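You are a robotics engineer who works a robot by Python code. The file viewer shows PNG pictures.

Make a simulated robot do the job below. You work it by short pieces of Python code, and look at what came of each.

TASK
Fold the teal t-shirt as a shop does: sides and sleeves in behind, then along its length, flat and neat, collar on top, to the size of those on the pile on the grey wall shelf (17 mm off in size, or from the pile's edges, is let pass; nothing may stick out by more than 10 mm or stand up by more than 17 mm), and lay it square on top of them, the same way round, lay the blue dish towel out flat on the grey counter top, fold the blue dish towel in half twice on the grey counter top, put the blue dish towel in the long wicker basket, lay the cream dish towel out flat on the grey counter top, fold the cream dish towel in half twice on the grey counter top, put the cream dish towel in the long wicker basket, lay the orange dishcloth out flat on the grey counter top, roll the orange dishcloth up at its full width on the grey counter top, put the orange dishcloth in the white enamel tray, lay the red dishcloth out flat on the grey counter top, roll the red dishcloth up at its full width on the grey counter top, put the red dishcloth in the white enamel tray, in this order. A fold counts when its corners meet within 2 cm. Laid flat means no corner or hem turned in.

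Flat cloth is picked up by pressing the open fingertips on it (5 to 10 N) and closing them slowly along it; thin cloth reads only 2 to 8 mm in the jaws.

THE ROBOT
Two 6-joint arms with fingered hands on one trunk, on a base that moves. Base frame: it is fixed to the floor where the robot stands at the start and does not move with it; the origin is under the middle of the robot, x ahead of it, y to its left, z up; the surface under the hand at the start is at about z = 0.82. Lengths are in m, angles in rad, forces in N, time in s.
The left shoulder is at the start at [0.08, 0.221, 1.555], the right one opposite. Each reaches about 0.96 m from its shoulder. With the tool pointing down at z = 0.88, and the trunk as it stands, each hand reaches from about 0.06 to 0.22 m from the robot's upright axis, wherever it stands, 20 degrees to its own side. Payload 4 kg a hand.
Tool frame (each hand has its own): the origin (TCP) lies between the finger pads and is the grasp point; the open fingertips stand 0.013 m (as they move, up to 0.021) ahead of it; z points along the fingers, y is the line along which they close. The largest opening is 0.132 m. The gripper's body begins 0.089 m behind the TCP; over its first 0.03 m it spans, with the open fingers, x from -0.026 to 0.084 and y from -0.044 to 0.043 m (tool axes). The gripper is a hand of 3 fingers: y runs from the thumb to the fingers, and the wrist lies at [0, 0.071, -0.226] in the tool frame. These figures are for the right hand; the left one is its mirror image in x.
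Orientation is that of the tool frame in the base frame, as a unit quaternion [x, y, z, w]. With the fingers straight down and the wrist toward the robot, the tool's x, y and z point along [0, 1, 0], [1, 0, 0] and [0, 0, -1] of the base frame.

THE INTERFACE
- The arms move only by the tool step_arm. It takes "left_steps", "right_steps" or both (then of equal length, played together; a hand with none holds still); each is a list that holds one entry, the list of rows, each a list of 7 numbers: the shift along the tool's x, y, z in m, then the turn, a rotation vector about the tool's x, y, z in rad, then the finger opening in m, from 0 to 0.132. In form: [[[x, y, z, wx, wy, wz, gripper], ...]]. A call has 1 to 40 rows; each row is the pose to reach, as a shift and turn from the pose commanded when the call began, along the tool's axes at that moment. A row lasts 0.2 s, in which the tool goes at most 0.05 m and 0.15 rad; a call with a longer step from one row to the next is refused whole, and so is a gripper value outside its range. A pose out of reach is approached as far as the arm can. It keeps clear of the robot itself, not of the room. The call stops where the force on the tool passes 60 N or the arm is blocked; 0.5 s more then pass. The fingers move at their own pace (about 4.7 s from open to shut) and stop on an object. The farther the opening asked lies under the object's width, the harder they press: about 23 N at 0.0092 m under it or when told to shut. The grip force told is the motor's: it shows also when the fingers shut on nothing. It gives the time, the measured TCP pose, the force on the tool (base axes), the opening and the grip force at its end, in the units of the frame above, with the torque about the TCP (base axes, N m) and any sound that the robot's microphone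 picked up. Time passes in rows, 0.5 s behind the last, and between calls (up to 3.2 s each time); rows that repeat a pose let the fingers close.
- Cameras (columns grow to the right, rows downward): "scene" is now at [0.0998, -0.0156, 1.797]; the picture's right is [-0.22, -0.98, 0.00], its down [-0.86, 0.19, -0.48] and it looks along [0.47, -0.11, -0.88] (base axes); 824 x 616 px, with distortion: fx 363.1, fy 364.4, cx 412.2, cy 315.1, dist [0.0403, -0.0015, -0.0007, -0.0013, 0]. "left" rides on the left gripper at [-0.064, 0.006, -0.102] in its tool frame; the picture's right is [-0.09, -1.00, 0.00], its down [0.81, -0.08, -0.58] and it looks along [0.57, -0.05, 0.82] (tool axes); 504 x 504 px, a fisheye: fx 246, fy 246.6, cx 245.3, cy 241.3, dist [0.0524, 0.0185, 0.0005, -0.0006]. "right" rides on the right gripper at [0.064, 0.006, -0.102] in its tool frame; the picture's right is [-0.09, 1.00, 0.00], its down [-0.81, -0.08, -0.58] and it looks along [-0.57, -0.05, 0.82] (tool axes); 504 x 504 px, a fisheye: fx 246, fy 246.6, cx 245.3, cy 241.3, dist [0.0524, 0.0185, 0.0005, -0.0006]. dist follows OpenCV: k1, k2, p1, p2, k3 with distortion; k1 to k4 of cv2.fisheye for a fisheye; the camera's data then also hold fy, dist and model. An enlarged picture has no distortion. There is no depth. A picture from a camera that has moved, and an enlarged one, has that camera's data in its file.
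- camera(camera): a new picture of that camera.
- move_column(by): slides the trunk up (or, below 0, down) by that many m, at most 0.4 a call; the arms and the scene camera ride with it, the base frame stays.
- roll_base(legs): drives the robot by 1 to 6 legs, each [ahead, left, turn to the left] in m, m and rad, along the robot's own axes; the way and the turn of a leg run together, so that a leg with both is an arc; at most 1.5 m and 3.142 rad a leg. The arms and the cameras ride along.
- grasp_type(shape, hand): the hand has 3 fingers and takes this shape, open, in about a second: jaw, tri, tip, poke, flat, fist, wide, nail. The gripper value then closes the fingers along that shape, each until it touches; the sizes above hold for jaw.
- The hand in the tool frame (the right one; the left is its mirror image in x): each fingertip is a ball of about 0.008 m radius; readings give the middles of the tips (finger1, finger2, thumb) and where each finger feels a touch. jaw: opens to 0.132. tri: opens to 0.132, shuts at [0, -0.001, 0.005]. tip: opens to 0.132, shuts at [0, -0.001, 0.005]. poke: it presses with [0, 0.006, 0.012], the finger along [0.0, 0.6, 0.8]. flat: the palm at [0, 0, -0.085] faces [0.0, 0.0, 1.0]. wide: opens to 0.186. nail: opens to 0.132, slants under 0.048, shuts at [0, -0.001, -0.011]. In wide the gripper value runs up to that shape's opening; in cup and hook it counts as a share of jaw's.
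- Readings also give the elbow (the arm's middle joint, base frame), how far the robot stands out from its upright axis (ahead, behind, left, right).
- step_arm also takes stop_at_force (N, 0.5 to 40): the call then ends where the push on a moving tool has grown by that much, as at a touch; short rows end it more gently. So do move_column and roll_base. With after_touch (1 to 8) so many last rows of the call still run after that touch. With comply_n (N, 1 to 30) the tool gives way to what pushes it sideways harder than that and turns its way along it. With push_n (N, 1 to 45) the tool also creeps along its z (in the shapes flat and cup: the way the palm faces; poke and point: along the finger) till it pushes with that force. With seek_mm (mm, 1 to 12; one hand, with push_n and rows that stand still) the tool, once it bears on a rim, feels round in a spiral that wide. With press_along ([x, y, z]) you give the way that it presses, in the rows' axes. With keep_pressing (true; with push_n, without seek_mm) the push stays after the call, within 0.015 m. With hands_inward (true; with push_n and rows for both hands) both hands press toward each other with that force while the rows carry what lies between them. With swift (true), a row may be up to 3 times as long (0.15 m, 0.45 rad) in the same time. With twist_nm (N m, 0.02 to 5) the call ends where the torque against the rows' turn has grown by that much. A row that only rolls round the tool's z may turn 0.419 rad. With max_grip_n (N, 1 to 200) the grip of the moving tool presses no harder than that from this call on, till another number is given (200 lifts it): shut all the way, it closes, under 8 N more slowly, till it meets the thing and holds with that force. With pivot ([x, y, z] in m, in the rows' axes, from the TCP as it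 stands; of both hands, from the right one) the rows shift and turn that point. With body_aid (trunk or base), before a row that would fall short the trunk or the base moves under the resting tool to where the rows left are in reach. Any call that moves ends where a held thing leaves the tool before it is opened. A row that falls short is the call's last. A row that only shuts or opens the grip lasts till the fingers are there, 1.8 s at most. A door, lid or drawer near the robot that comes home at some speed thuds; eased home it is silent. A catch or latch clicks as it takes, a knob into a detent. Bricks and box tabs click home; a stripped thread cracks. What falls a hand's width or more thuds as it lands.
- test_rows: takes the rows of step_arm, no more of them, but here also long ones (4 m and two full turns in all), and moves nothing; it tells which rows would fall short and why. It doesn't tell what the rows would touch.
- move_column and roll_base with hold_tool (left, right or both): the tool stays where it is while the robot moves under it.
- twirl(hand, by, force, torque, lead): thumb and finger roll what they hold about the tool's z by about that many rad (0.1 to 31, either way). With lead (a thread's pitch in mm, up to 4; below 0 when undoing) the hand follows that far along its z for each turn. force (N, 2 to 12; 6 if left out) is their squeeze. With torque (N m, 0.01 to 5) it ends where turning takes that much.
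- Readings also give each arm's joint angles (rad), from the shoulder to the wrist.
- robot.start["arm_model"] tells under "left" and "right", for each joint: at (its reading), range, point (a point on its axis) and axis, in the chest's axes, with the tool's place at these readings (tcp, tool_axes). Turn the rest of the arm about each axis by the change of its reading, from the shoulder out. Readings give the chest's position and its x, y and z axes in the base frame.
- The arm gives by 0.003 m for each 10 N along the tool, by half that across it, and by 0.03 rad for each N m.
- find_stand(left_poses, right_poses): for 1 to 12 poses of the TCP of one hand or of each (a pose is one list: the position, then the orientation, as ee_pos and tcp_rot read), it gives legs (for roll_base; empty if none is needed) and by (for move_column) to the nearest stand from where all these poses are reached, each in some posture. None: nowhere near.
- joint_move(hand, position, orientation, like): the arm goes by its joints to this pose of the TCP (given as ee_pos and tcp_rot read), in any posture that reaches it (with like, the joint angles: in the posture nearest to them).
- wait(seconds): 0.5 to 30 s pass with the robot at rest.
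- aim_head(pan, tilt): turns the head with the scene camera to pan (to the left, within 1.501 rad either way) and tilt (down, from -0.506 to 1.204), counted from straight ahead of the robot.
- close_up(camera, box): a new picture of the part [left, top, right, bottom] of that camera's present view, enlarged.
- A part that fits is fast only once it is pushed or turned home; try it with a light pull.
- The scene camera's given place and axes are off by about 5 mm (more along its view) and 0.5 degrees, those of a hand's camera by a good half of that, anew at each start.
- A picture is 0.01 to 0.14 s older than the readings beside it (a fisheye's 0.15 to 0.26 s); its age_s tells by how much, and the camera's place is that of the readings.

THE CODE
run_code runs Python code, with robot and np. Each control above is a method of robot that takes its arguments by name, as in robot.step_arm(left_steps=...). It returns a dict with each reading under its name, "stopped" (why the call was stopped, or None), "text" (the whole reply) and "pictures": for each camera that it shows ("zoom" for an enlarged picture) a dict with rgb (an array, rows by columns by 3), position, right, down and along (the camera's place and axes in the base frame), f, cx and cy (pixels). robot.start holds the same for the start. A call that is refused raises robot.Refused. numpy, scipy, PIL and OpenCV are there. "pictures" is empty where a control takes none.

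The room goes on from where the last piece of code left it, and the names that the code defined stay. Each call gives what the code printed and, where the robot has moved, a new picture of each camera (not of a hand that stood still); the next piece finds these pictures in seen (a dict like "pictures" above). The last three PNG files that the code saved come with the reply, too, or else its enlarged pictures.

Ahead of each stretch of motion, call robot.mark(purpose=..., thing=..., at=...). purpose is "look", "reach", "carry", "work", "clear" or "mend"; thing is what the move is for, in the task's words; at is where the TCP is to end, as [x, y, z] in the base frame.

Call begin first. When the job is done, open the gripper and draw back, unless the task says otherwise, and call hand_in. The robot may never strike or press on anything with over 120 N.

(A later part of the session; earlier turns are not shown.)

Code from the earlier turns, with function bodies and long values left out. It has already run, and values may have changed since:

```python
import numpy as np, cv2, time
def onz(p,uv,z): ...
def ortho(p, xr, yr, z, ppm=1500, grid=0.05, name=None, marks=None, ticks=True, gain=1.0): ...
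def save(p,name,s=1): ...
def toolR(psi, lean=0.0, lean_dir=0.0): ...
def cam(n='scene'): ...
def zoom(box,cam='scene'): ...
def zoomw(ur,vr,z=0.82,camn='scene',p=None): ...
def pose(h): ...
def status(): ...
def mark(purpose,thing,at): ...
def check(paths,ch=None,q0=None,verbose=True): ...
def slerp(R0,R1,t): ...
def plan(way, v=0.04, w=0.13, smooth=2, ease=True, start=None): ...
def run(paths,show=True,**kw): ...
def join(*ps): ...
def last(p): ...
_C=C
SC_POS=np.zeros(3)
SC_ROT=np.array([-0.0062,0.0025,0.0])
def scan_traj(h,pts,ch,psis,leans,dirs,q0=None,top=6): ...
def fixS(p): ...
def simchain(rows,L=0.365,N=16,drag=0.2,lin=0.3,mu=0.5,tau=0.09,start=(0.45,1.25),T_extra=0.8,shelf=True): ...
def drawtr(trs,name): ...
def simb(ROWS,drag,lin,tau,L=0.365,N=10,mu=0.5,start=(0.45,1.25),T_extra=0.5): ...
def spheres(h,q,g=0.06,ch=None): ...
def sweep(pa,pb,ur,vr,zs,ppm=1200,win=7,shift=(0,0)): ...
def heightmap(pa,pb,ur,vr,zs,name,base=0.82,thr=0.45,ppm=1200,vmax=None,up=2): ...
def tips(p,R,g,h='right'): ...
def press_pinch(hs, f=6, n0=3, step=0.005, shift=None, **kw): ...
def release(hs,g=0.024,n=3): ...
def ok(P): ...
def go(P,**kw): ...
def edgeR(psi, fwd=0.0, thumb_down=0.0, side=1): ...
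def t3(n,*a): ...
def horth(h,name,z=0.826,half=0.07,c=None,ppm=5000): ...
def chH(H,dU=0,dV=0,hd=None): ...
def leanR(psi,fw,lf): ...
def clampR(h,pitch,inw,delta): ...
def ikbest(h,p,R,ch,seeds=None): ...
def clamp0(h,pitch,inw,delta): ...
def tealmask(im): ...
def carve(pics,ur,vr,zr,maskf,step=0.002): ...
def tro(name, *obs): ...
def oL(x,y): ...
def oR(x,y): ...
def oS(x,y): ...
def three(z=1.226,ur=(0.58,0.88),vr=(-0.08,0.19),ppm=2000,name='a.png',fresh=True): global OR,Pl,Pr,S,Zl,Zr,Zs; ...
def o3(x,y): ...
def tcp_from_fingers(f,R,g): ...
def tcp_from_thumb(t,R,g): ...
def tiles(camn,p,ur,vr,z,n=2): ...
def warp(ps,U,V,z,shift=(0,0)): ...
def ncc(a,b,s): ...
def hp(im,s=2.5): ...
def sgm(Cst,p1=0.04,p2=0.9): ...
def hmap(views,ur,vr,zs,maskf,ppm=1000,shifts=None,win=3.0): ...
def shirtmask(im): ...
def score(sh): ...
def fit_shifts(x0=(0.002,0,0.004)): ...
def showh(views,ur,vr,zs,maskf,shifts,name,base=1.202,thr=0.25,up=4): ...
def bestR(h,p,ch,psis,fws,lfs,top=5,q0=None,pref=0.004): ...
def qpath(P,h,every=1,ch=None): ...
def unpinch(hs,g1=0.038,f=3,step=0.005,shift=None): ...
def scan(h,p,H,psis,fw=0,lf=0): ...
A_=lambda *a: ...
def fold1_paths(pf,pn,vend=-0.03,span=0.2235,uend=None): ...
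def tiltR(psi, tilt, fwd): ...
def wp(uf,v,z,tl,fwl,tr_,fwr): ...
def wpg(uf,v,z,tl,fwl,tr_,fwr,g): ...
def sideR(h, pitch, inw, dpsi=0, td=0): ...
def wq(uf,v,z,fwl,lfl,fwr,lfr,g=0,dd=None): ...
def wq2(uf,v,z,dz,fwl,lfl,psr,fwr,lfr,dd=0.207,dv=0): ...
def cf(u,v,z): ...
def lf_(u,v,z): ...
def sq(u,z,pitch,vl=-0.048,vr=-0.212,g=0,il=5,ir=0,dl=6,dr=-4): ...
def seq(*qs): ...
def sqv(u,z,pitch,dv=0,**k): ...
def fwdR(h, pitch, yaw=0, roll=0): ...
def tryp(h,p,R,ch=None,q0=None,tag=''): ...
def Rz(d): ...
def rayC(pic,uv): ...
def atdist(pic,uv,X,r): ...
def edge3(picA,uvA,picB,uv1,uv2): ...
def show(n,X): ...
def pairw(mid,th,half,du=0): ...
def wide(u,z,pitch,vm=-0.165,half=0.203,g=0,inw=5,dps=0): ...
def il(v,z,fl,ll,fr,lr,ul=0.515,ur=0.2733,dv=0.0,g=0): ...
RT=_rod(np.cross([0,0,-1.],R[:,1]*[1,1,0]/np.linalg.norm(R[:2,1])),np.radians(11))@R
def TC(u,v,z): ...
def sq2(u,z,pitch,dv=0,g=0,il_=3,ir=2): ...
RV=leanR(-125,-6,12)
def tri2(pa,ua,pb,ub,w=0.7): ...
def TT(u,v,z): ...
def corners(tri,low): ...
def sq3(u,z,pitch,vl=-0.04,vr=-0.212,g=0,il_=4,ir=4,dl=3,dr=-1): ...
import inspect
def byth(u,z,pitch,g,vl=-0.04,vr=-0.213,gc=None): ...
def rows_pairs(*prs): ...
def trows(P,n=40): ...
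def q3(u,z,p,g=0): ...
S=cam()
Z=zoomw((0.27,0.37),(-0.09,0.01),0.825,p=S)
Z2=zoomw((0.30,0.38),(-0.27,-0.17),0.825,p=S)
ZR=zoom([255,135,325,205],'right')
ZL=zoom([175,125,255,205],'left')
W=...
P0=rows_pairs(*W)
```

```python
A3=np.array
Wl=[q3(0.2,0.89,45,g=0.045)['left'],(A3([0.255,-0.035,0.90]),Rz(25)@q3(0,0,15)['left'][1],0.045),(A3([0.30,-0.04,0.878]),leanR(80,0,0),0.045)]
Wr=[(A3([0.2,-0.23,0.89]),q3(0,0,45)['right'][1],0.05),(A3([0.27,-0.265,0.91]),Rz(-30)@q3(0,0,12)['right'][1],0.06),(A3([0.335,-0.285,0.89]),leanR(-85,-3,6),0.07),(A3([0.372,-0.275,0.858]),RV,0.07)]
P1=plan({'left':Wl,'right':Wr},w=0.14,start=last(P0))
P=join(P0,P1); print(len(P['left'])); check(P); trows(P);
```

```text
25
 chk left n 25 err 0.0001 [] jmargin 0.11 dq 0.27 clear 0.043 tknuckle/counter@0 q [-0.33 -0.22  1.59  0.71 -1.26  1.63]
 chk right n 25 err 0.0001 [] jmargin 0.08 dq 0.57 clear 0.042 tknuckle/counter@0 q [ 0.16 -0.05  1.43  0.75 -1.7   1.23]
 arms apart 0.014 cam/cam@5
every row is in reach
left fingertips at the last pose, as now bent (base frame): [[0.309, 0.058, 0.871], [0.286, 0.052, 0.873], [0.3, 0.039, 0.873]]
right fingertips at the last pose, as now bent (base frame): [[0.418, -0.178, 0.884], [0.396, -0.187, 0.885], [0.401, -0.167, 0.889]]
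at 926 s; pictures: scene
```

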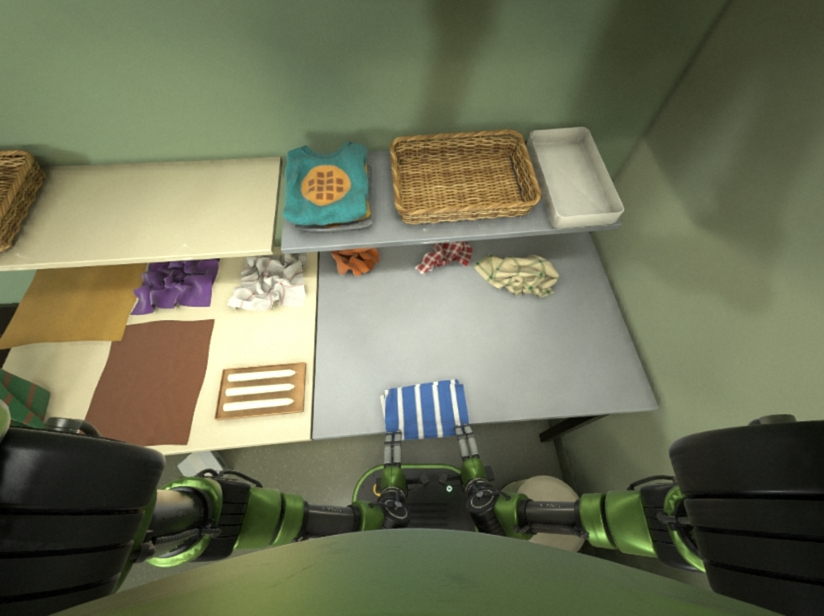

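```python
mark('clear','blue dish towel',[0.372,-0.275,0.858])
run(P)
S=cam(); Zs=zoomw((0.12,0.45),(-0.3,0.1),0.825,p=S); ortho(Zs,(0.12,0.42),(-0.3,0.05),0.823,2400,name='a.png')
ZR=zoom([185,215,275,305],'right'); save(ZR['rgb'],'b.png')
```

```text
left [ 0.2999 -0.0392  0.8777] psi 80 z [ 0. -0. -1.] F [-0.3 -1.3  0. ] w 0.044 g 0.0 q [-0.34 -0.23  1.6   0.71 -1.25  1.63]
right [ 0.3357 -0.2854  0.8899] psi -85 z [-0.05  0.11 -0.99] F [1.1 0.5 0.7] w 0.0685 g 0.0 q [ 0.16 -0.06  1.44  0.75 -1.71  1.23]
chest [-0.0404 -0.0681  1.5833] hd -5.1 t 932.3 stopped None
at 932 s; pictures: scene, right, left, a.png, b.png
```

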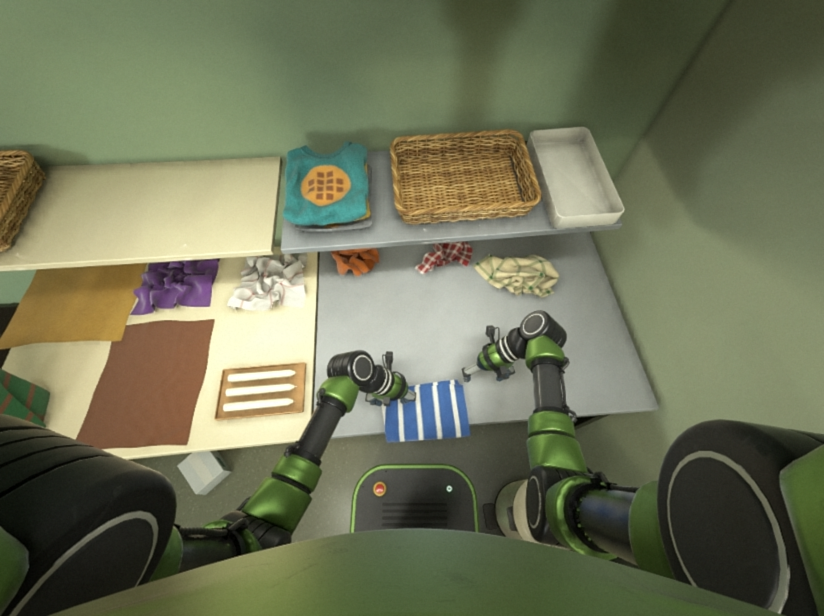

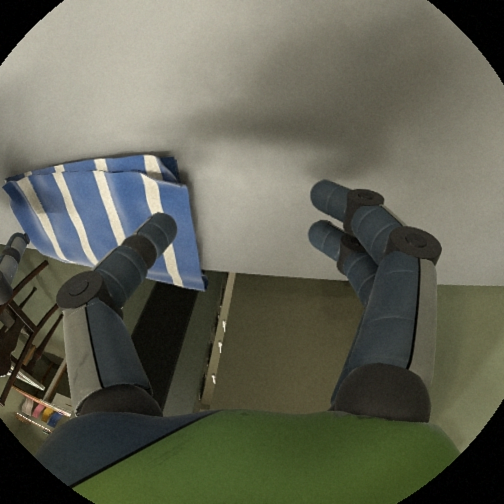

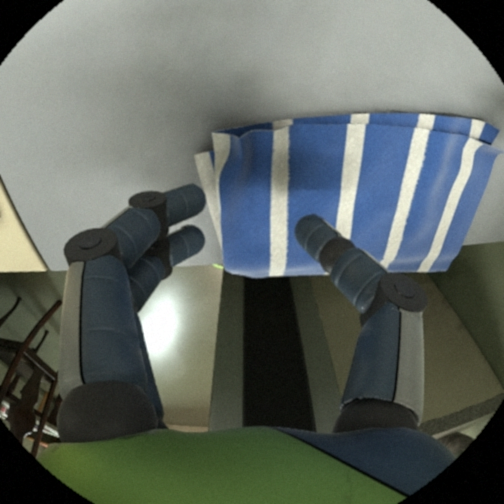

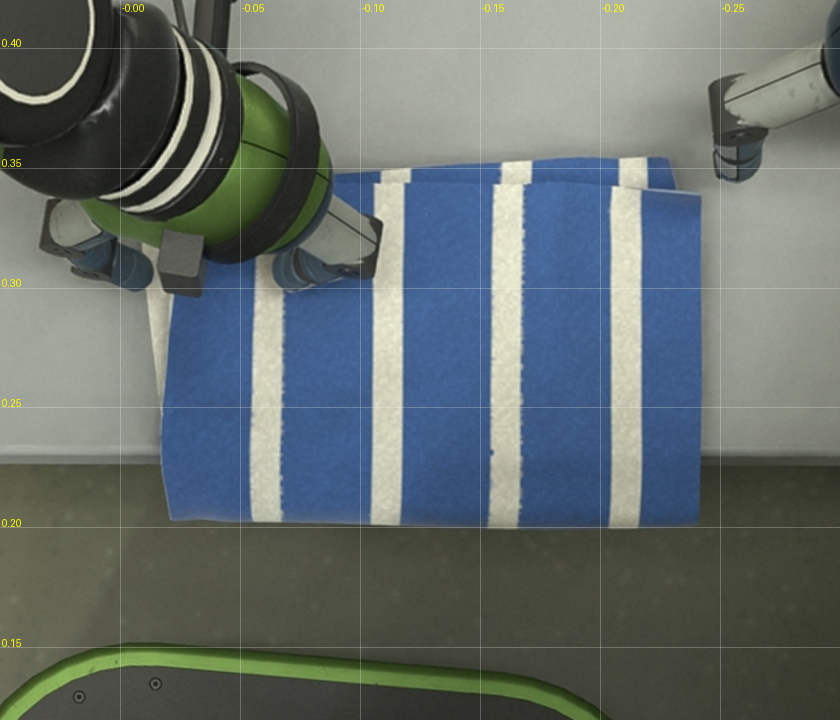

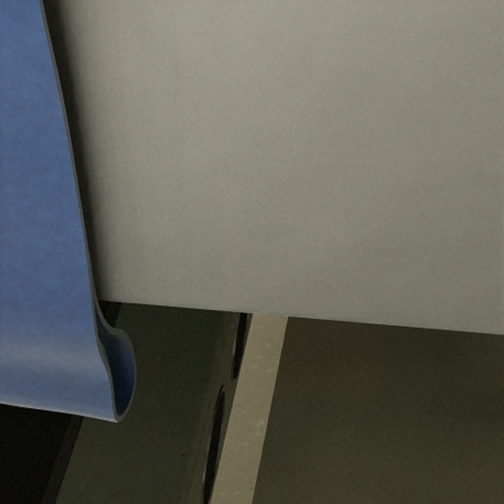

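```python
ZR=zoom([135,135,215,215],'right'); save(ZR['rgb'],'a.png')
ZR2=zoom([160,200,260,300],'right'); save(ZR2['rgb'],'b.png')
ZL=zoom([185,110,285,210],'left'); save(ZL['rgb'],'c.png')
```

```text
at 932 s; pictures: a.png, b.png, c.png
```

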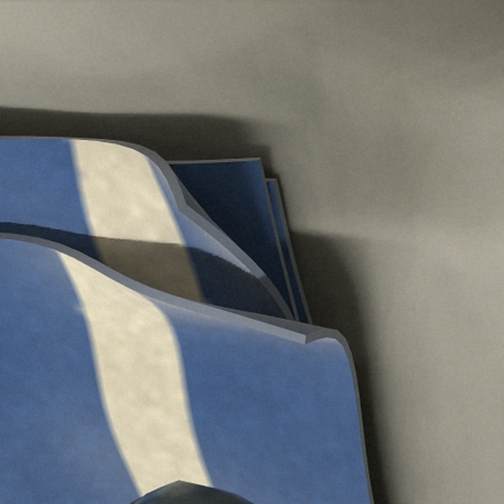

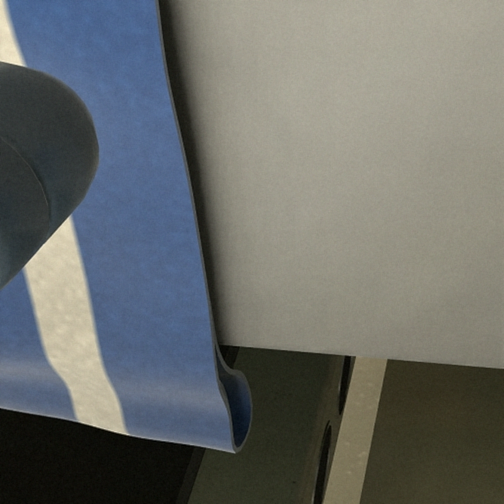

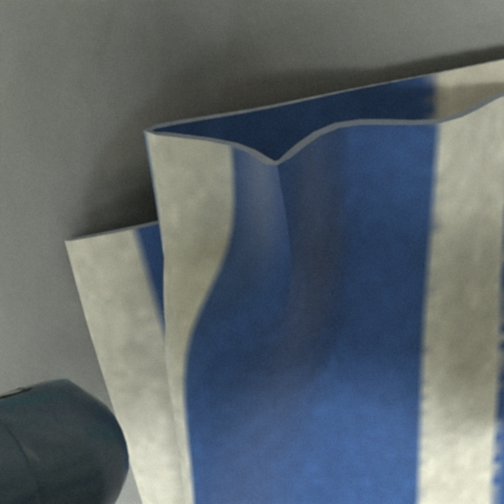

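```python
Z2=zoomw((0.30,0.38),(-0.27,-0.17),0.825,p=S); save(Z2['rgb'],'a.png')
print('NT',onz(ZR,(261,159),0.8255),'A',onz(ZR,(277,180),0.822))
for z in [0.83,0.835,0.84,0.845]: print(z,'B',onz(ZR,(178,207),z),'C',onz(ZR,(305,342),z))
print('left bottom',onz(ZL,(66,241),0.825),'top',onz(ZL,(147,131),0.826))
```

```text
NT [ 0.3496 -0.228   0.8255] A [ 0.3458 -0.2281  0.822 ]
0.83 B [ 0.3449 -0.2179  0.83  ] C [ 0.3273 -0.2311  0.83  ]
0.835 B [ 0.3468 -0.2205  0.835 ] C [ 0.3297 -0.2332  0.835 ]
0.84 B [ 0.3487 -0.223   0.84  ] C [ 0.3322 -0.2353  0.84  ]
0.845 B [ 0.3506 -0.2255  0.845 ] C [ 0.3347 -0.2374  0.845 ]
left bottom [ 0.3263 -0.0089  0.825 ] top [ 0.3393 -0.0224  0.826 ]
at 932 s; pictures: a.png
```

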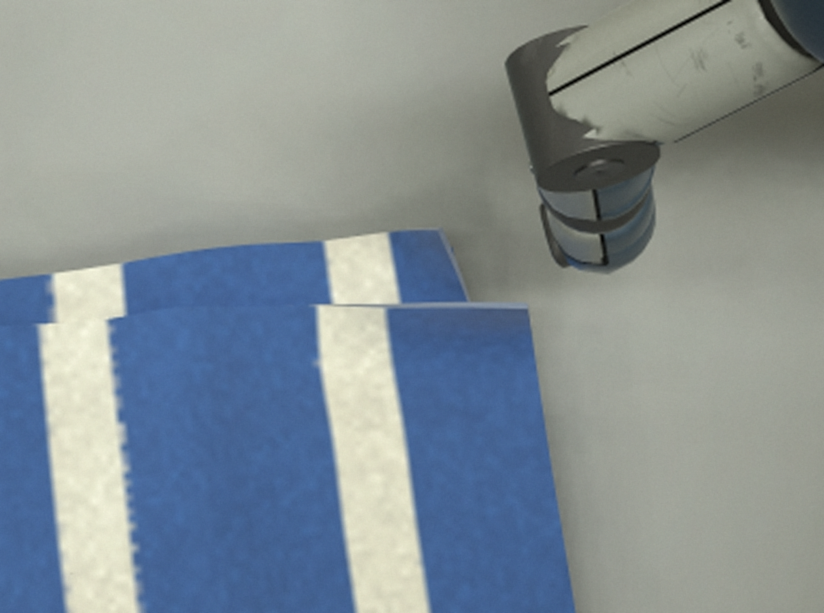

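```python
B=tri2(ZR,(178,207),Z2,(441,230)); C=tri2(ZR,(305,342),Z2,(528,309)); print(B,C)
NT=onz(ZR,(261,159),0.8255); A=onz(ZR,(277,180),0.822)
pts={'A':A,'NT':NT,'B':B[0],'C':C[0]}
import itertools
for a,b in itertools.combinations(pts,2): d=pts[a]-pts[b]; print(a,b,round(1000*np.linalg.norm(d[:2]),1),round(1000*np.linalg.norm(d),1))
```

```text
(array([ 0.3492, -0.2249,  0.8427]), np.float64(0.002648567189491227)) (array([ 0.3335, -0.2375,  0.8436]), np.float64(0.0027972860304461664))
A NT 3.8 5.2
A B 4.6 21.2
A C 15.5 26.6
NT B 3.1 17.5
NT C 18.8 26.1
B C 20.1 20.1
at 932 s; pictures: none, as the robot has not moved
```

```python
print(TT(0.315,-0.222,0.85))
RL80=leanR(80,0,0)
Wl=[(A3([0.315,-0.055,0.868]),RL80,0.036),(A3([0.322,-0.064,0.852]),RL80,0.034),(A3([0.322,-0.061,0.8365]),RL80,0.034)]
t0=TT(0.312,-0.220,0.852)
Wr=[(0.5*(pose('right')[0]+t0[0])+A3([0,0,0.005]),leanR(-105,0,10),t0[2]),TT(0.312,-0.220,0.858),t0]
P=plan({'left':Wl,'right':Wr},v=0.015,w=0.12); print(len(P['left'])); check(P); print(tips(*Wl[-1]),tips(*t0))
```

```text
(array([ 0.2946, -0.2535,  0.8613]), array([[ 0.8534, -0.5202,  0.0328],
       [-0.4981, -0.8325, -0.2427],
       [ 0.1536,  0.1908, -0.9695]]), 0.06)
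11
 chk left n 11 err 0.0001 [] jmargin 0.76 dq 0.03 clear 0.033 tknuckle/counter@10 q [-0.37 -0.11  1.35  0.74 -1.14  1.57]
 chk right n 11 err 0.0001 [] jmargin 0.32 dq 0.17 clear 0.046 tknuckle/counter@10 q [-0.26 -0.34  1.66  0.37 -0.91  2.06]
 arms apart 0.045 tknuckle/tknuckle@8
[array([ 0.3145, -0.0343,  0.8315]), array([ 0.3382, -0.0385,  0.8315]), array([ 0.3175, -0.0866,  0.8325])] [array([ 0.2822, -0.2903,  0.8676]), array([ 0.2617, -0.2784,  0.8639]), array([ 0.312, -0.22 ,  0.852])]
at 932 s; pictures: none, as the robot has not moved
```

```python
Wl=[(A3([0.312,-0.058,0.866]),RL80,0.036),(A3([0.317,-0.067,0.850]),RL80,0.034),(A3([0.317,-0.060,0.836]),RL80,0.034)]
t0=TT(0.310,-0.222,0.845)
Wr=[(0.5*(pose('right')[0]+t0[0])+A3([0,0,0.005]),leanR(-105,0,10),t0[2]),TT(0.310,-0.222,0.858),t0]
P=plan({'left':Wl,'right':Wr},v=0.015,w=0.12)
mark('work','blue dish towel',[0.317,-0.06,0.836])
go(P)
ZR=zoom([120,170,240,290],'right'); save(ZR['rgb'],'b.png')
```

```text
chk left n 11 err 0.0001 [] jmargin 0.76 dq 0.03 clear 0.032 tknuckle/counter@10 q [-0.37 -0.12  1.36  0.75 -1.14  1.57]
 chk right n 11 err 0.0001 [] jmargin 0.32 dq 0.17 clear 0.039 tknuckle/counter@10 q [-0.25 -0.33  1.63  0.38 -0.89  2.04]
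 arms apart 0.046 tknuckle/tknuckle@8
left [ 0.3173 -0.0612  0.8377] psi 80 z [ 0.  0. -1.] F [-0.3 -2.1  4.1] w 0.0334 g 0.0 q [-0.38 -0.13  1.38  0.74 -1.14  1.58]
right [ 0.2893 -0.2528  0.8564] psi -122 z [ 0.03 -0.24 -0.97] F [ 0.2  0.1 -0.6] w 0.0597 g 0.0 q [-0.26 -0.34  1.64  0.37 -0.89  2.05]
chest [-0.0409 -0.0682  1.5834] hd -5.1 t 934.8 stopped None
Traceback (most recent call last):
  File "code374", line 7, in <module>
    ZR=zoom([120,170,240,290],'right'); save(ZR['rgb'],'b.png')
TypeError: 'tuple' object is not callable
at 935 s; pictures: scene, right, left, 1515_zoom.png
```

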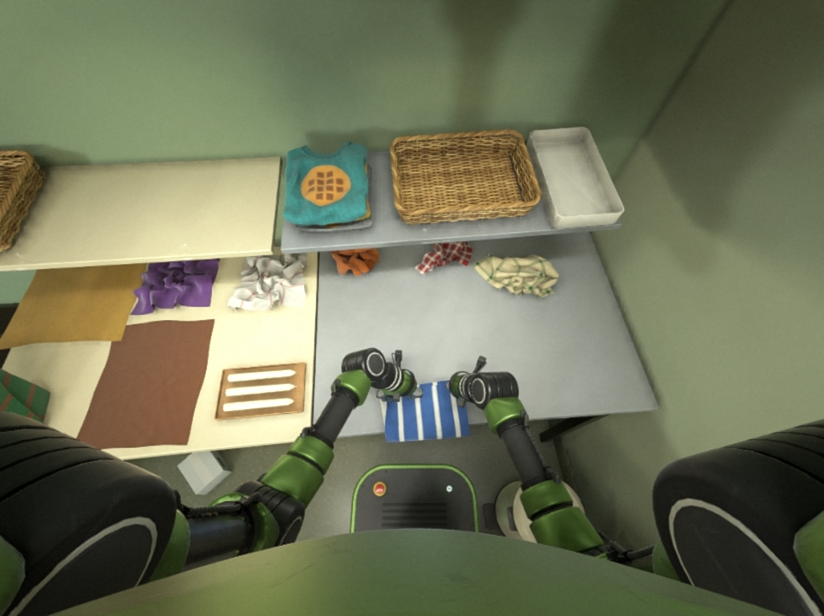

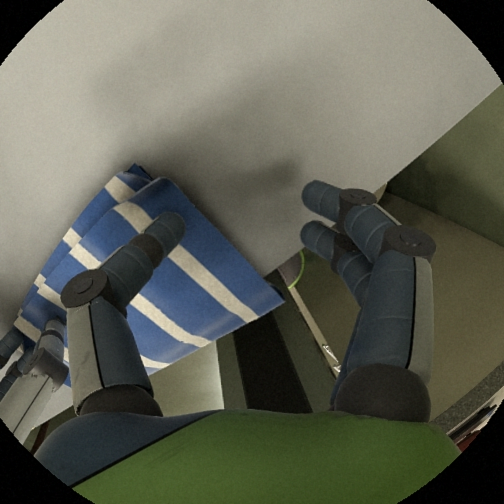

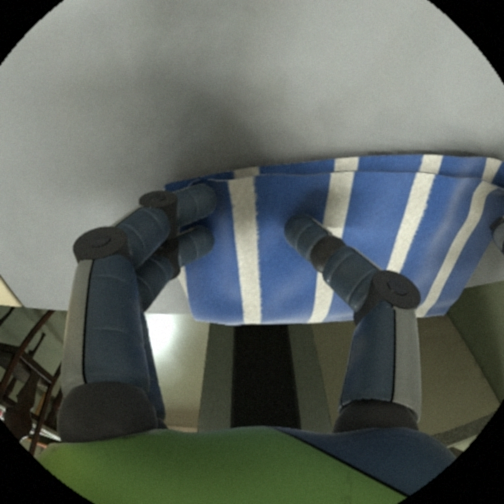

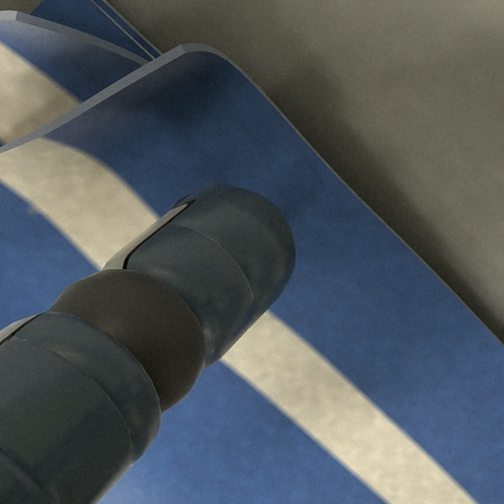

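```python
import types
def names(co):
    s=set(co.co_names)
    for c in co.co_consts:
        if isinstance(c,types.CodeType): s|=names(c)
    return s
G=globals()
used={}
for k,f in list(G.items()):
    if isinstance(f,types.FunctionType) and f.__globals__ is G:
        for n in names(f.__code__):
            if n in G and not isinstance(G[n],(types.FunctionType,types.ModuleType,type)): used.setdefault(n,[]).append(k)
for n,v in used.items(): print(n,type(G[n]).__name__,v[:8])
print(type(zoom),type(save), names(zoom.__code__), names(save.__code__))
```

```text
T ndarray ['proj', 'ik', 'pose', 'chest', 'force', 'ikC', 'slerp', 'ang']
robot Robot ['zoom', 'cam', 'mark', 'run', 'test', 'ok', 'trows']
C tuple ['zoom', 'cam']
ARM dict ['fk', 'ik', 'margin']
ACT list ['ik', 'margin', 'status', 'check', 'scan_traj', 'bestR', 'qpath']
r_ dict ['ik', 'plan', 'rows_of', 'fit_shifts']
LOG list ['upd']
ST dict ['upd', 'pose', 'chest', 'joints', 'force', 'status', 'press_pinch', 'horth']
RC ndarray ['pose', 'chest', 'force', 'mark', '_C']
BOXES dict ['clear']
GRIP dict ['check', 'plan', 'jplan', 'run', 'press_pinch']
SC_ROT ndarray ['fixS']
Rc0 ndarray ['chH']
c0 ndarray ['chH']
UY ndarray ['clampR', 'clamp0', 'sideR', 'fwdR']
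UX ndarray ['clampR', 'clamp0', 'tiltR', 'sideR']
Pl dict ['oL', 'three', 'o3']
Pr dict ['oR', 'three', 'o3']
S dict ['oS', 'three', 'o3']
Zs dict ['three']
OR dict ['three', 'o3']
views list ['score']
x tuple ['fit_shifts']
d ndarray ['wp', 'wq']
g float ['cf', 'lf_']
RR ndarray ['cf']
RL ndarray ['lf_']
UZ ndarray ['Rz']
R ndarray ['show']
p ndarray ['show']
RT ndarray ['TT']
g2 float ['TC']
RCs ndarray ['TC']
Z dict ['corners']
ZR dict ['corners']
<class 'function'> <class 'function'> {'robot', 'int', 'C', 'close_up', 'round'} {'resize', 'cv2', 'dict', 'Image', 'save', 'isinstance', 'fromarray', 'INTER_CUBIC'}
at 935 s; pictures: none, as the robot has not moved
```

```python
import dis
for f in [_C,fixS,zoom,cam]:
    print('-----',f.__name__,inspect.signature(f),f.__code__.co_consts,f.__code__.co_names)
dis.dis(fixS); dis.dis(cam)
print(SC_POS,SC_ROT)
print([k for k,f in G.items() if isinstance(f,types.FunctionType) and f.__name__ in('C','<lambda>')])
```

```text
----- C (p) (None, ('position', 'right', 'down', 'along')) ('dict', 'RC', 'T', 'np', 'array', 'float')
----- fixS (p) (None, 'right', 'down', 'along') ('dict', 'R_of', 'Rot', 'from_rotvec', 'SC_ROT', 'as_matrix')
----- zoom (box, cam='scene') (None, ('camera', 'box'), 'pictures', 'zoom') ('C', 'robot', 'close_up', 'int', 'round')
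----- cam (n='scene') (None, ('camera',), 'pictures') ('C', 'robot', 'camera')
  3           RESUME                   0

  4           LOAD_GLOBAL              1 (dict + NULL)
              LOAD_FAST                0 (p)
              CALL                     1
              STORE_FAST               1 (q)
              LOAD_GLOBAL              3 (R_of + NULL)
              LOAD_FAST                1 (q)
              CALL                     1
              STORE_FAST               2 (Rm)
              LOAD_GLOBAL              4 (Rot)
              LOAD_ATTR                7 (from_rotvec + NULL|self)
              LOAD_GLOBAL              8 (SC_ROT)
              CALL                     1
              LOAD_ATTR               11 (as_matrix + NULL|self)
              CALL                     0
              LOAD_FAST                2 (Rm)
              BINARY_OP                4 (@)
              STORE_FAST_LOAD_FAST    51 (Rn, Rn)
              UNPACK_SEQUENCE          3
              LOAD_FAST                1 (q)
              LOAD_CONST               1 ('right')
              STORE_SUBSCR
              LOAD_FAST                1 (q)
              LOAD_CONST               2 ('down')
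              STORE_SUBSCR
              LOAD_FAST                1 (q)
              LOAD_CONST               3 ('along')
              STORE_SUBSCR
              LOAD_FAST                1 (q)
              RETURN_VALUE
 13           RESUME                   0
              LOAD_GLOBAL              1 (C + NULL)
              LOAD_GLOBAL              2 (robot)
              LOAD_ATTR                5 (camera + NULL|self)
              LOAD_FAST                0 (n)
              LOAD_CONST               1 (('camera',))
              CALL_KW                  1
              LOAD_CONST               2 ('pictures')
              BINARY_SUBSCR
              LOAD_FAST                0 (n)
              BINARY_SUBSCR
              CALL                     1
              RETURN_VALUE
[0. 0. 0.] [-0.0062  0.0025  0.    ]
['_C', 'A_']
at 935 s; pictures: none, as the robot has not moved
```

```python
def C(p):
    q=_C(p)
    if q['rgb'].shape[1]==824: q=fixS(q)
    return q
S2=cam()
for k in ['position','right','down','along']: print(k,S[k],S2[k],_C(robot.camera(camera='scene')['pictures']['scene'])[k])
Z3=zoomw((0.30,0.38),(-0.27,-0.17),0.825,p=S2); print(Z3['rgb'].shape)
for k in ['position','right','down','along']: print(k,Z2[k],Z3[k])
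```

```text
position [ 0.0544 -0.0766  1.8234] [ 0.0536 -0.0767  1.8236] [ 0.0536 -0.0767  1.8236]
right [-0.0881 -0.9961 -0.0024] [-0.0882 -0.9961 -0.0025] [-0.0893 -0.996  -0.0003]
down [-0.8847  0.0793 -0.4593] [-0.8845  0.0795 -0.4598] [-0.8873  0.0797 -0.4542]
along [ 0.4577 -0.0383 -0.8883] [ 0.4582 -0.0383 -0.888 ] [ 0.4525 -0.0404 -0.8909]
(613, 824, 3)
position [ 0.0544 -0.0766  1.8234] [ 0.0536 -0.0767  1.8236]
right [-0.0881 -0.9961 -0.0024] [-0.0882 -0.9961 -0.0025]
down [-0.8847  0.0793 -0.4593] [-0.8845  0.0795 -0.4598]
along [ 0.4577 -0.0383 -0.8883] [ 0.4582 -0.0383 -0.888 ]
at 935 s; pictures: 1522_zoom.png
```

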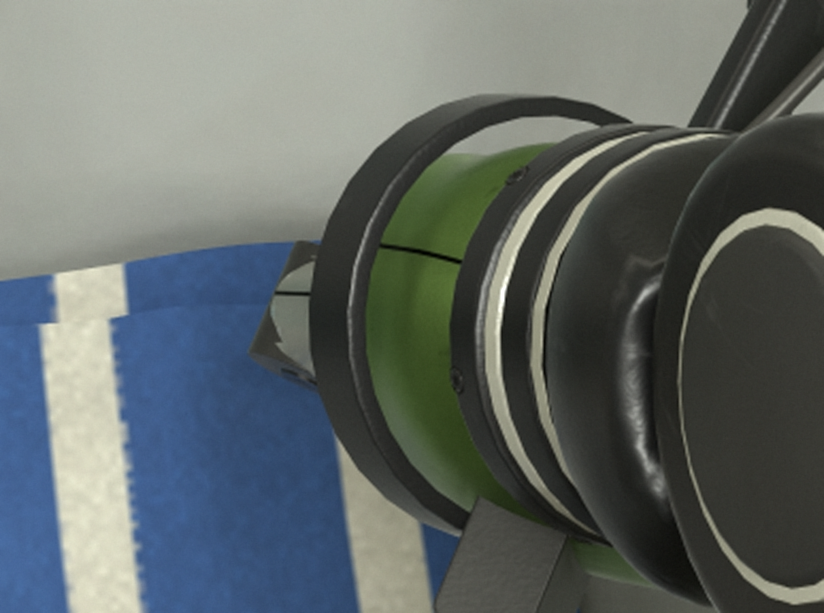

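```python
print(sorted(k for k,f in G.items() if isinstance(f,types.FunctionType)))
status()
P1=plan({'right':[TT(0.325,-0.212,0.858),TT(0.346,-0.203,0.856),TT(0.349,-0.204,0.838)]},v=0.012)
P2=plan({'right':[TT(0.349,-0.210,0.8345),TT(0.3495,-0.222,0.833),TT(0.350,-0.231,0.830)]},v=0.005,start=last(P1),ease=False)
P=join(P1,P2); 
go(P)
print(tips(*pose('right'),0.06)[2])
ZR=zoom([120,160,240,280],'right'); save(ZR['rgb'],'b.png')
```

```text
['A_', 'C', 'K_of', 'R_of', 'Rz', 'TC', 'TT', '_C', '_go', '_rod', '_sph', 'ang', 'atdist', 'bestR', 'byth', 'cam', 'carve', 'cf', 'chH', 'check', 'chest', 'clamp0', 'clampR', 'clear', 'corners', 'drawtr', 'edge3', 'edgeR', 'enh', 'f', 'fit_shifts', 'fixS', 'fk', 'fkC', 'fold1_paths', 'force', 'fwdR', 'gam', 'go', 'heightmap', 'hmap', 'horth', 'hp', 'ik', 'ikC', 'ikbest', 'il', 'join', 'joints', 'jplan', 'last', 'leanR', 'lf_', 'margin', 'mark', 'minimize', 'names', 'ncc', 'o3', 'oL', 'oR', 'oS', 'ok', 'onz', 'ortho', 'pairw', 'plan', 'pose', 'press_pinch', 'proj', 'psi_of', 'q3', 'qpath', 'rayC', 'rays', 'release', 'rows_of', 'rows_pairs', 'run', 'save', 'scan', 'scan_traj', 'score', 'seed', 'seq', 'sgm', 'shirtmask', 'show', 'showh', 'sideR', 'simb', 'simchain', 'slerp', 'spheres', 'sq', 'sq2', 'sq3', 'sqv', 'status', 'sweep', 't3', 'tcp_from_fingers', 'tcp_from_thumb', 'tealmask', 'test', 'three', 'tiles', 'tiltR', 'tips', 'tipzoom', 'toolR', 'tri', 'tri2', 'tro', 'trows', 'tryp', 'unpinch', 'upd', 'warp', 'wide', 'wp', 'wpg', 'wq', 'wq2', 'zoom', 'zoomw']
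left [ 0.3173 -0.0612  0.8377] psi 80 z [ 0.  0. -1.] F [-0.3 -2.1  4.1] w 0.0334 g 0.0 q [-0.38 -0.13  1.38  0.74 -1.14  1.58]
right [ 0.2893 -0.2528  0.8564] psi -122 z [ 0.03 -0.24 -0.97] F [ 0.2  0.1 -0.6] w 0.0597 g 0.0 q [-0.26 -0.34  1.64  0.37 -0.89  2.05]
chest [-0.0409 -0.0682  1.5834] hd -5.1 t 934.8 stopped None
 chk right n 16 err 0.0001 [] jmargin 0.82 dq 0.04 clear 0.024 tknuckle/counter@15 q [-0.19 -0.22  1.5   0.41 -0.89  1.96]
 arms apart 0.047 tknuckle/tknuckle@1
left [ 0.3175 -0.0607  0.8377] psi 80 z [ 0.  0. -1.] F [ 0.3 -2.6  3.7] w 0.0338 g 0.0 q [-0.38 -0.13  1.38  0.74 -1.14  1.58]
right [ 0.3295 -0.2613  0.8423] psi -122 z [ 0.04 -0.24 -0.97] F [-0.6  3.3  2.6] w 0.0608 g 0.1 q [-0.19 -0.23  1.51  0.42 -0.89  1.96]
chest [-0.0412 -0.0676  1.5834] hd -5.1 t 938.4 stopped None
[ 0.3499 -0.2297  0.8312]
at 938 s; pictures: scene, right, b.png
```

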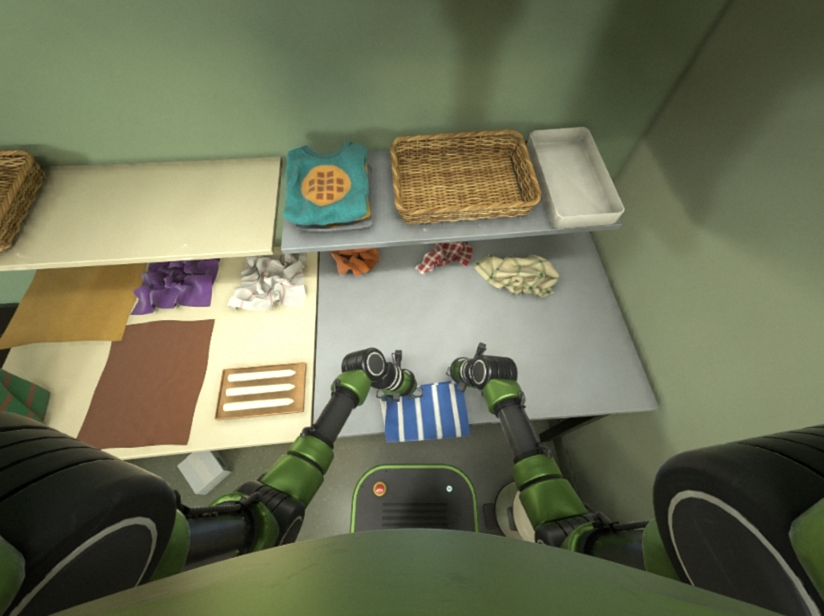

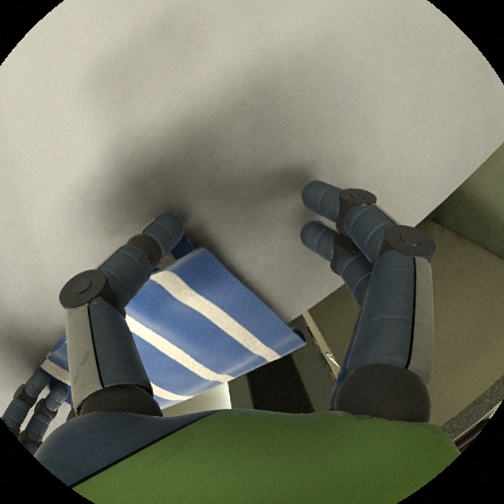

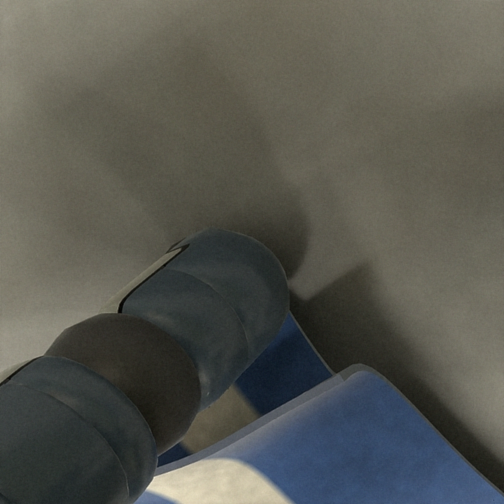

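```python
P1=plan({'right':[TT(0.350,-0.231,0.855),TT(0.325,-0.226,0.859),TT(0.310,-0.226,0.852),TT(0.309,-0.227,0.838)]},v=0.012,smooth=1)
P2=plan({'right':[TT(0.314,-0.229,0.8355),TT(0.328,-0.232,0.834),TT(0.342,-0.235,0.8315)]},v=0.005,start=last(P1),ease=False)
P=join(P1,P2); 
go(P)
print(tips(*pose('right'),0.06)[2])
ZR=zoom([120,160,240,280],'right'); save(ZR['rgb'],'b.png')
```

```text
chk right n 17 err 0.0001 [] jmargin 0.82 dq 0.04 clear 0.025 tknuckle/counter@16 q [-0.18 -0.24  1.52  0.42 -0.9   1.95]
 arms apart 0.054 tknuckle/tknuckle@6
left [ 0.3176 -0.0609  0.8376] psi 80 z [ 0.  0. -1.] F [ 0.3 -2.6  2.8] w 0.0342 g 0.1 q [-0.38 -0.13  1.38  0.74 -1.14  1.58]
right [ 0.3219 -0.267   0.843 ] psi -122 z [ 0.04 -0.24 -0.97] F [-1.2  1.7  4.5] w 0.0586 g 0.1 q [-0.18 -0.25  1.53  0.42 -0.9   1.95]
chest [-0.0413 -0.068   1.5834] hd -5.1 t 942.1 stopped None
[ 0.3423 -0.2355  0.8318]
at 942 s; pictures: scene, right, b.png
```

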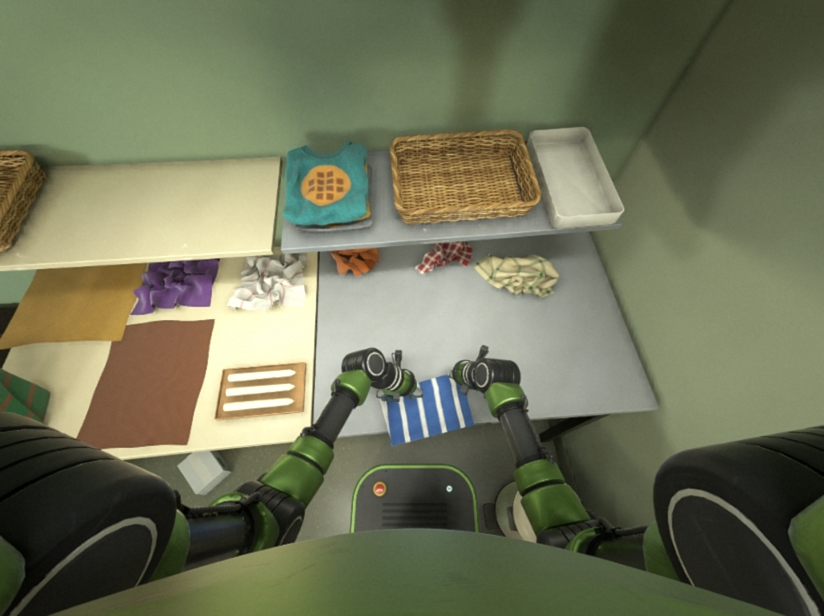

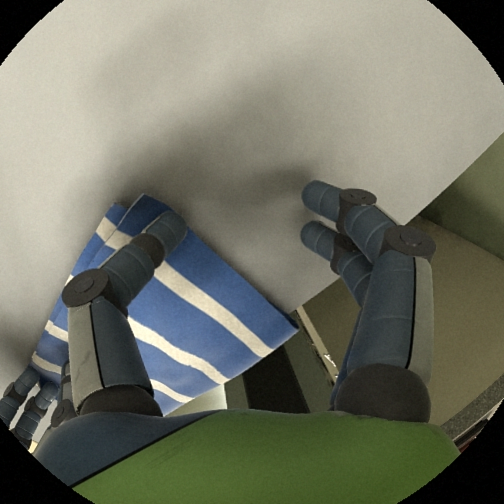

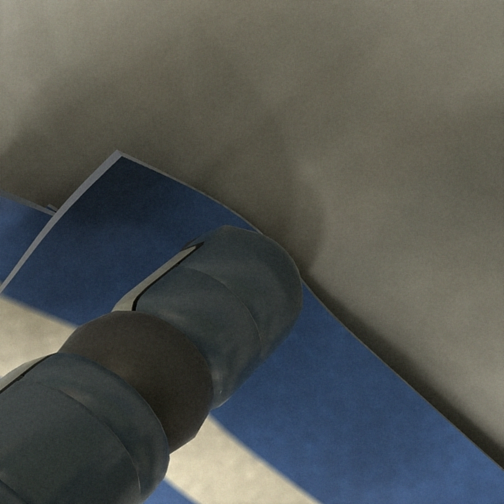

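```python
S=cam(); Zs=zoomw((0.12,0.45),(-0.3,0.1),0.825,p=S); ortho(Zs,(0.15,0.42),(-0.3,0.05),0.823,2400,name='a.png')
ZR=zoom([95,170,175,250],'right'); save(ZR['rgb'],'b.png')
```

```text
at 942 s; pictures: a.png, b.png
```

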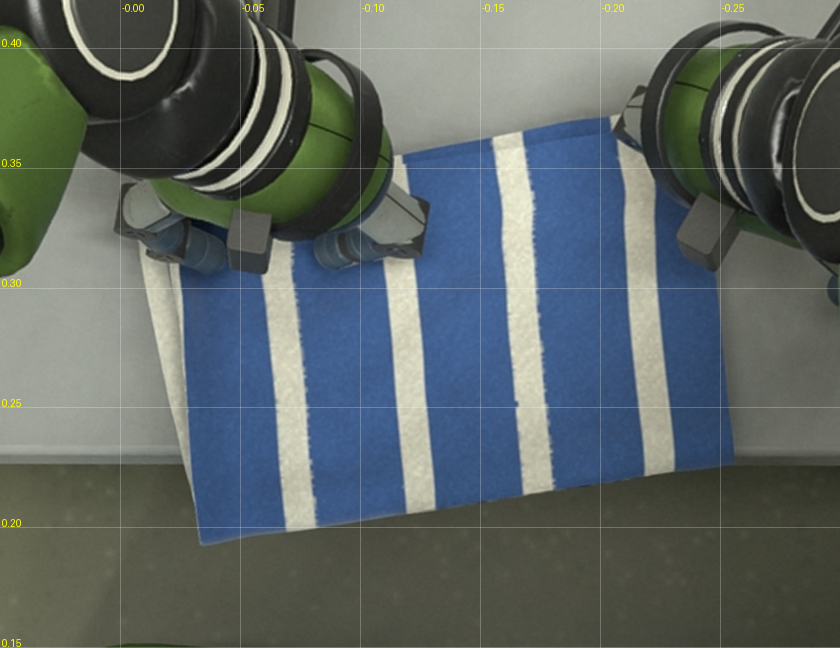

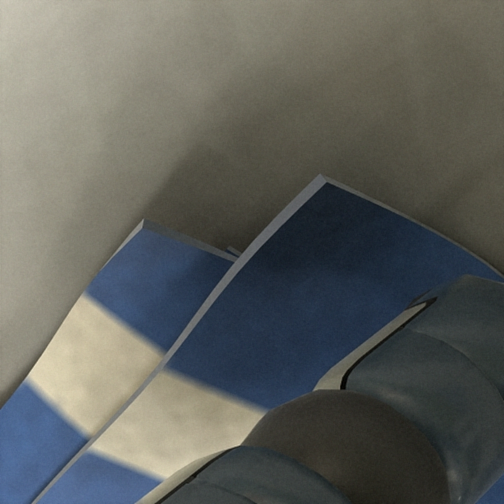

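```python
for z in [0.828,0.833,0.838,0.843]: print(z,'B',onz(ZR,(143,221),z),'C',onz(ZR,(322,177),z), 'NT?',onz(ZR,(228,247),z))
print(ZR['position'])
```

```text
0.828 B [ 0.3727 -0.2231  0.828 ] C [ 0.3654 -0.2384  0.828 ] NT? [ 0.3662 -0.2269  0.828 ]
0.833 B [ 0.3725 -0.2254  0.833 ] C [ 0.3655 -0.2401  0.833 ] NT? [ 0.3663 -0.229   0.833 ]
0.838 B [ 0.3724 -0.2276  0.838 ] C [ 0.3657 -0.2417  0.838 ] NT? [ 0.3664 -0.2311  0.838 ]
0.843 B [ 0.3722 -0.2299  0.843 ] C [ 0.3658 -0.2434  0.843 ] NT? [ 0.3665 -0.2332  0.843 ]
[ 0.369  -0.2796  0.9524]
at 942 s; pictures: none, as the robot has not moved
```

```python
P1=plan({'right':[TT(0.342,-0.236,0.848),TT(0.352,-0.241,0.853),TT(0.358,-0.242,0.845)]},v=0.010,smooth=1)
P2=plan({'right':[TT(0.359,-0.241,0.835),TT(0.360,-0.238,0.8305),TT(0.3615,-0.2345,0.8285)]},v=0.004,start=last(P1),ease=False)
P=join(P1,P2); 
go(P)
print(tips(*pose('right'),0.06)[2])
ZR=zoom([120,160,240,280],'right'); save(ZR['rgb'],'b.png')
```

```text
chk right n 12 err 0.0001 [] jmargin 0.90 dq 0.04 clear 0.022 tknuckle/counter@11 q [-0.18 -0.19  1.46  0.42 -0.9   1.94]
 arms apart 0.075 tknuckle/tknuckle@0
left [ 0.3174 -0.061   0.8377] psi 80 z [ 0.  0. -1.] F [ 0.4 -1.7  3.6] w 0.0334 g 0.1 q [-0.38 -0.13  1.38  0.74 -1.14  1.58]
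right [ 0.3414 -0.2671  0.8413] psi -122 z [ 0.03 -0.25 -0.97] F [-1.3 -3.1  7.9] w 0.0566 g 0.1 q [-0.18 -0.2   1.48  0.41 -0.9   1.95]
chest [-0.0417 -0.0685  1.5834] hd -5.1 t 945.3 stopped None
[ 0.3619 -0.2357  0.8299]
at 945 s; pictures: scene, right, b.png
```

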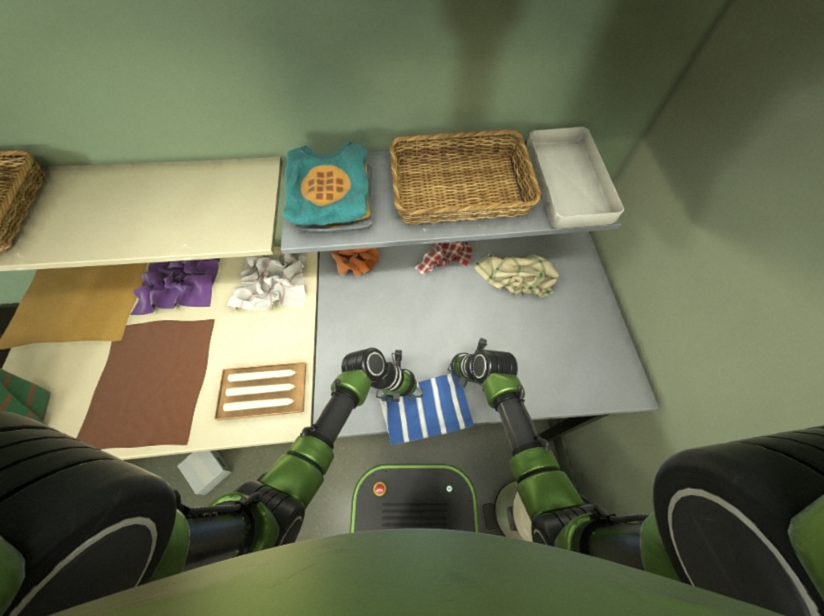

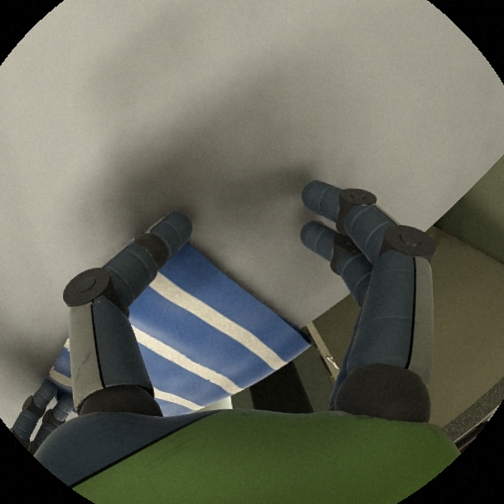

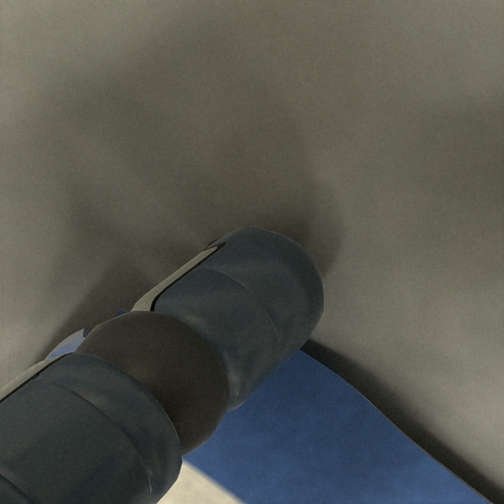

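```python
pl=pose('left')[0]
Wr=[TT(0.3615,-0.2345,0.848),(A3([0.36,-0.27,0.868]),slerp(RT,RV,0.5),0.065),(A3([0.392,-0.272,0.86]),RV,0.07)]
Wl=[(pl+A3([0,0,0.015]),RL80,0.034),(pl+A3([-0.005,0.005,0.032]),RL80,0.04),(pl+A3([-0.02,0.01,0.045]),RL80,0.045)]
P=plan({'left':Wl,'right':Wr},v=0.015,w=0.1)
mark('clear','blue dish towel',[0.392,-0.272,0.86])
go(P)
S=cam(); Zs=zoomw((0.12,0.45),(-0.3,0.1),0.825,p=S); ortho(Zs,(0.15,0.42),(-0.3,0.05),0.823,2400,name='a.png')
ZR=zoom([185,215,275,305],'right'); save(ZR['rgb'],'b.png')
Z=zoomw((0.33,0.40),(-0.27,-0.18),0.825,p=S); save(Z['rgb'],'c.png')
```

```text
chk left n 8 err 0.0001 [] jmargin 0.76 dq 0.04 clear 0.037 tknuckle/counter@0 q [-0.37 -0.22  1.6   0.71 -1.24  1.67]
 chk right n 8 err 0.0000 [] jmargin 0.78 dq 0.10 clear 0.028 tknuckle/counter@0 q [ 0.13  0.04  1.22  0.88 -1.23  1.74]
 arms apart 0.083 tknuckle/thumb@0
left [ 0.2969 -0.05    0.8809] psi 80 z [-0.01  0.01 -1.  ] F [ 0.1 -1.8 -0.5] w 0.0429 g 0.0 q [-0.37 -0.22  1.61  0.71 -1.25  1.67]
right [ 0.3914 -0.2719  0.857 ] psi -126 z [-0.11  0.2  -0.97] F [1.5 1.5 1.5] w 0.0688 g 0.1 q [ 0.13  0.03  1.23  0.87 -1.23  1.74]
chest [-0.0398 -0.0683  1.5833] hd -5.1 t 947.4 stopped None
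at 947 s; pictures: scene, right, left, a.png, b.png, c.png
```

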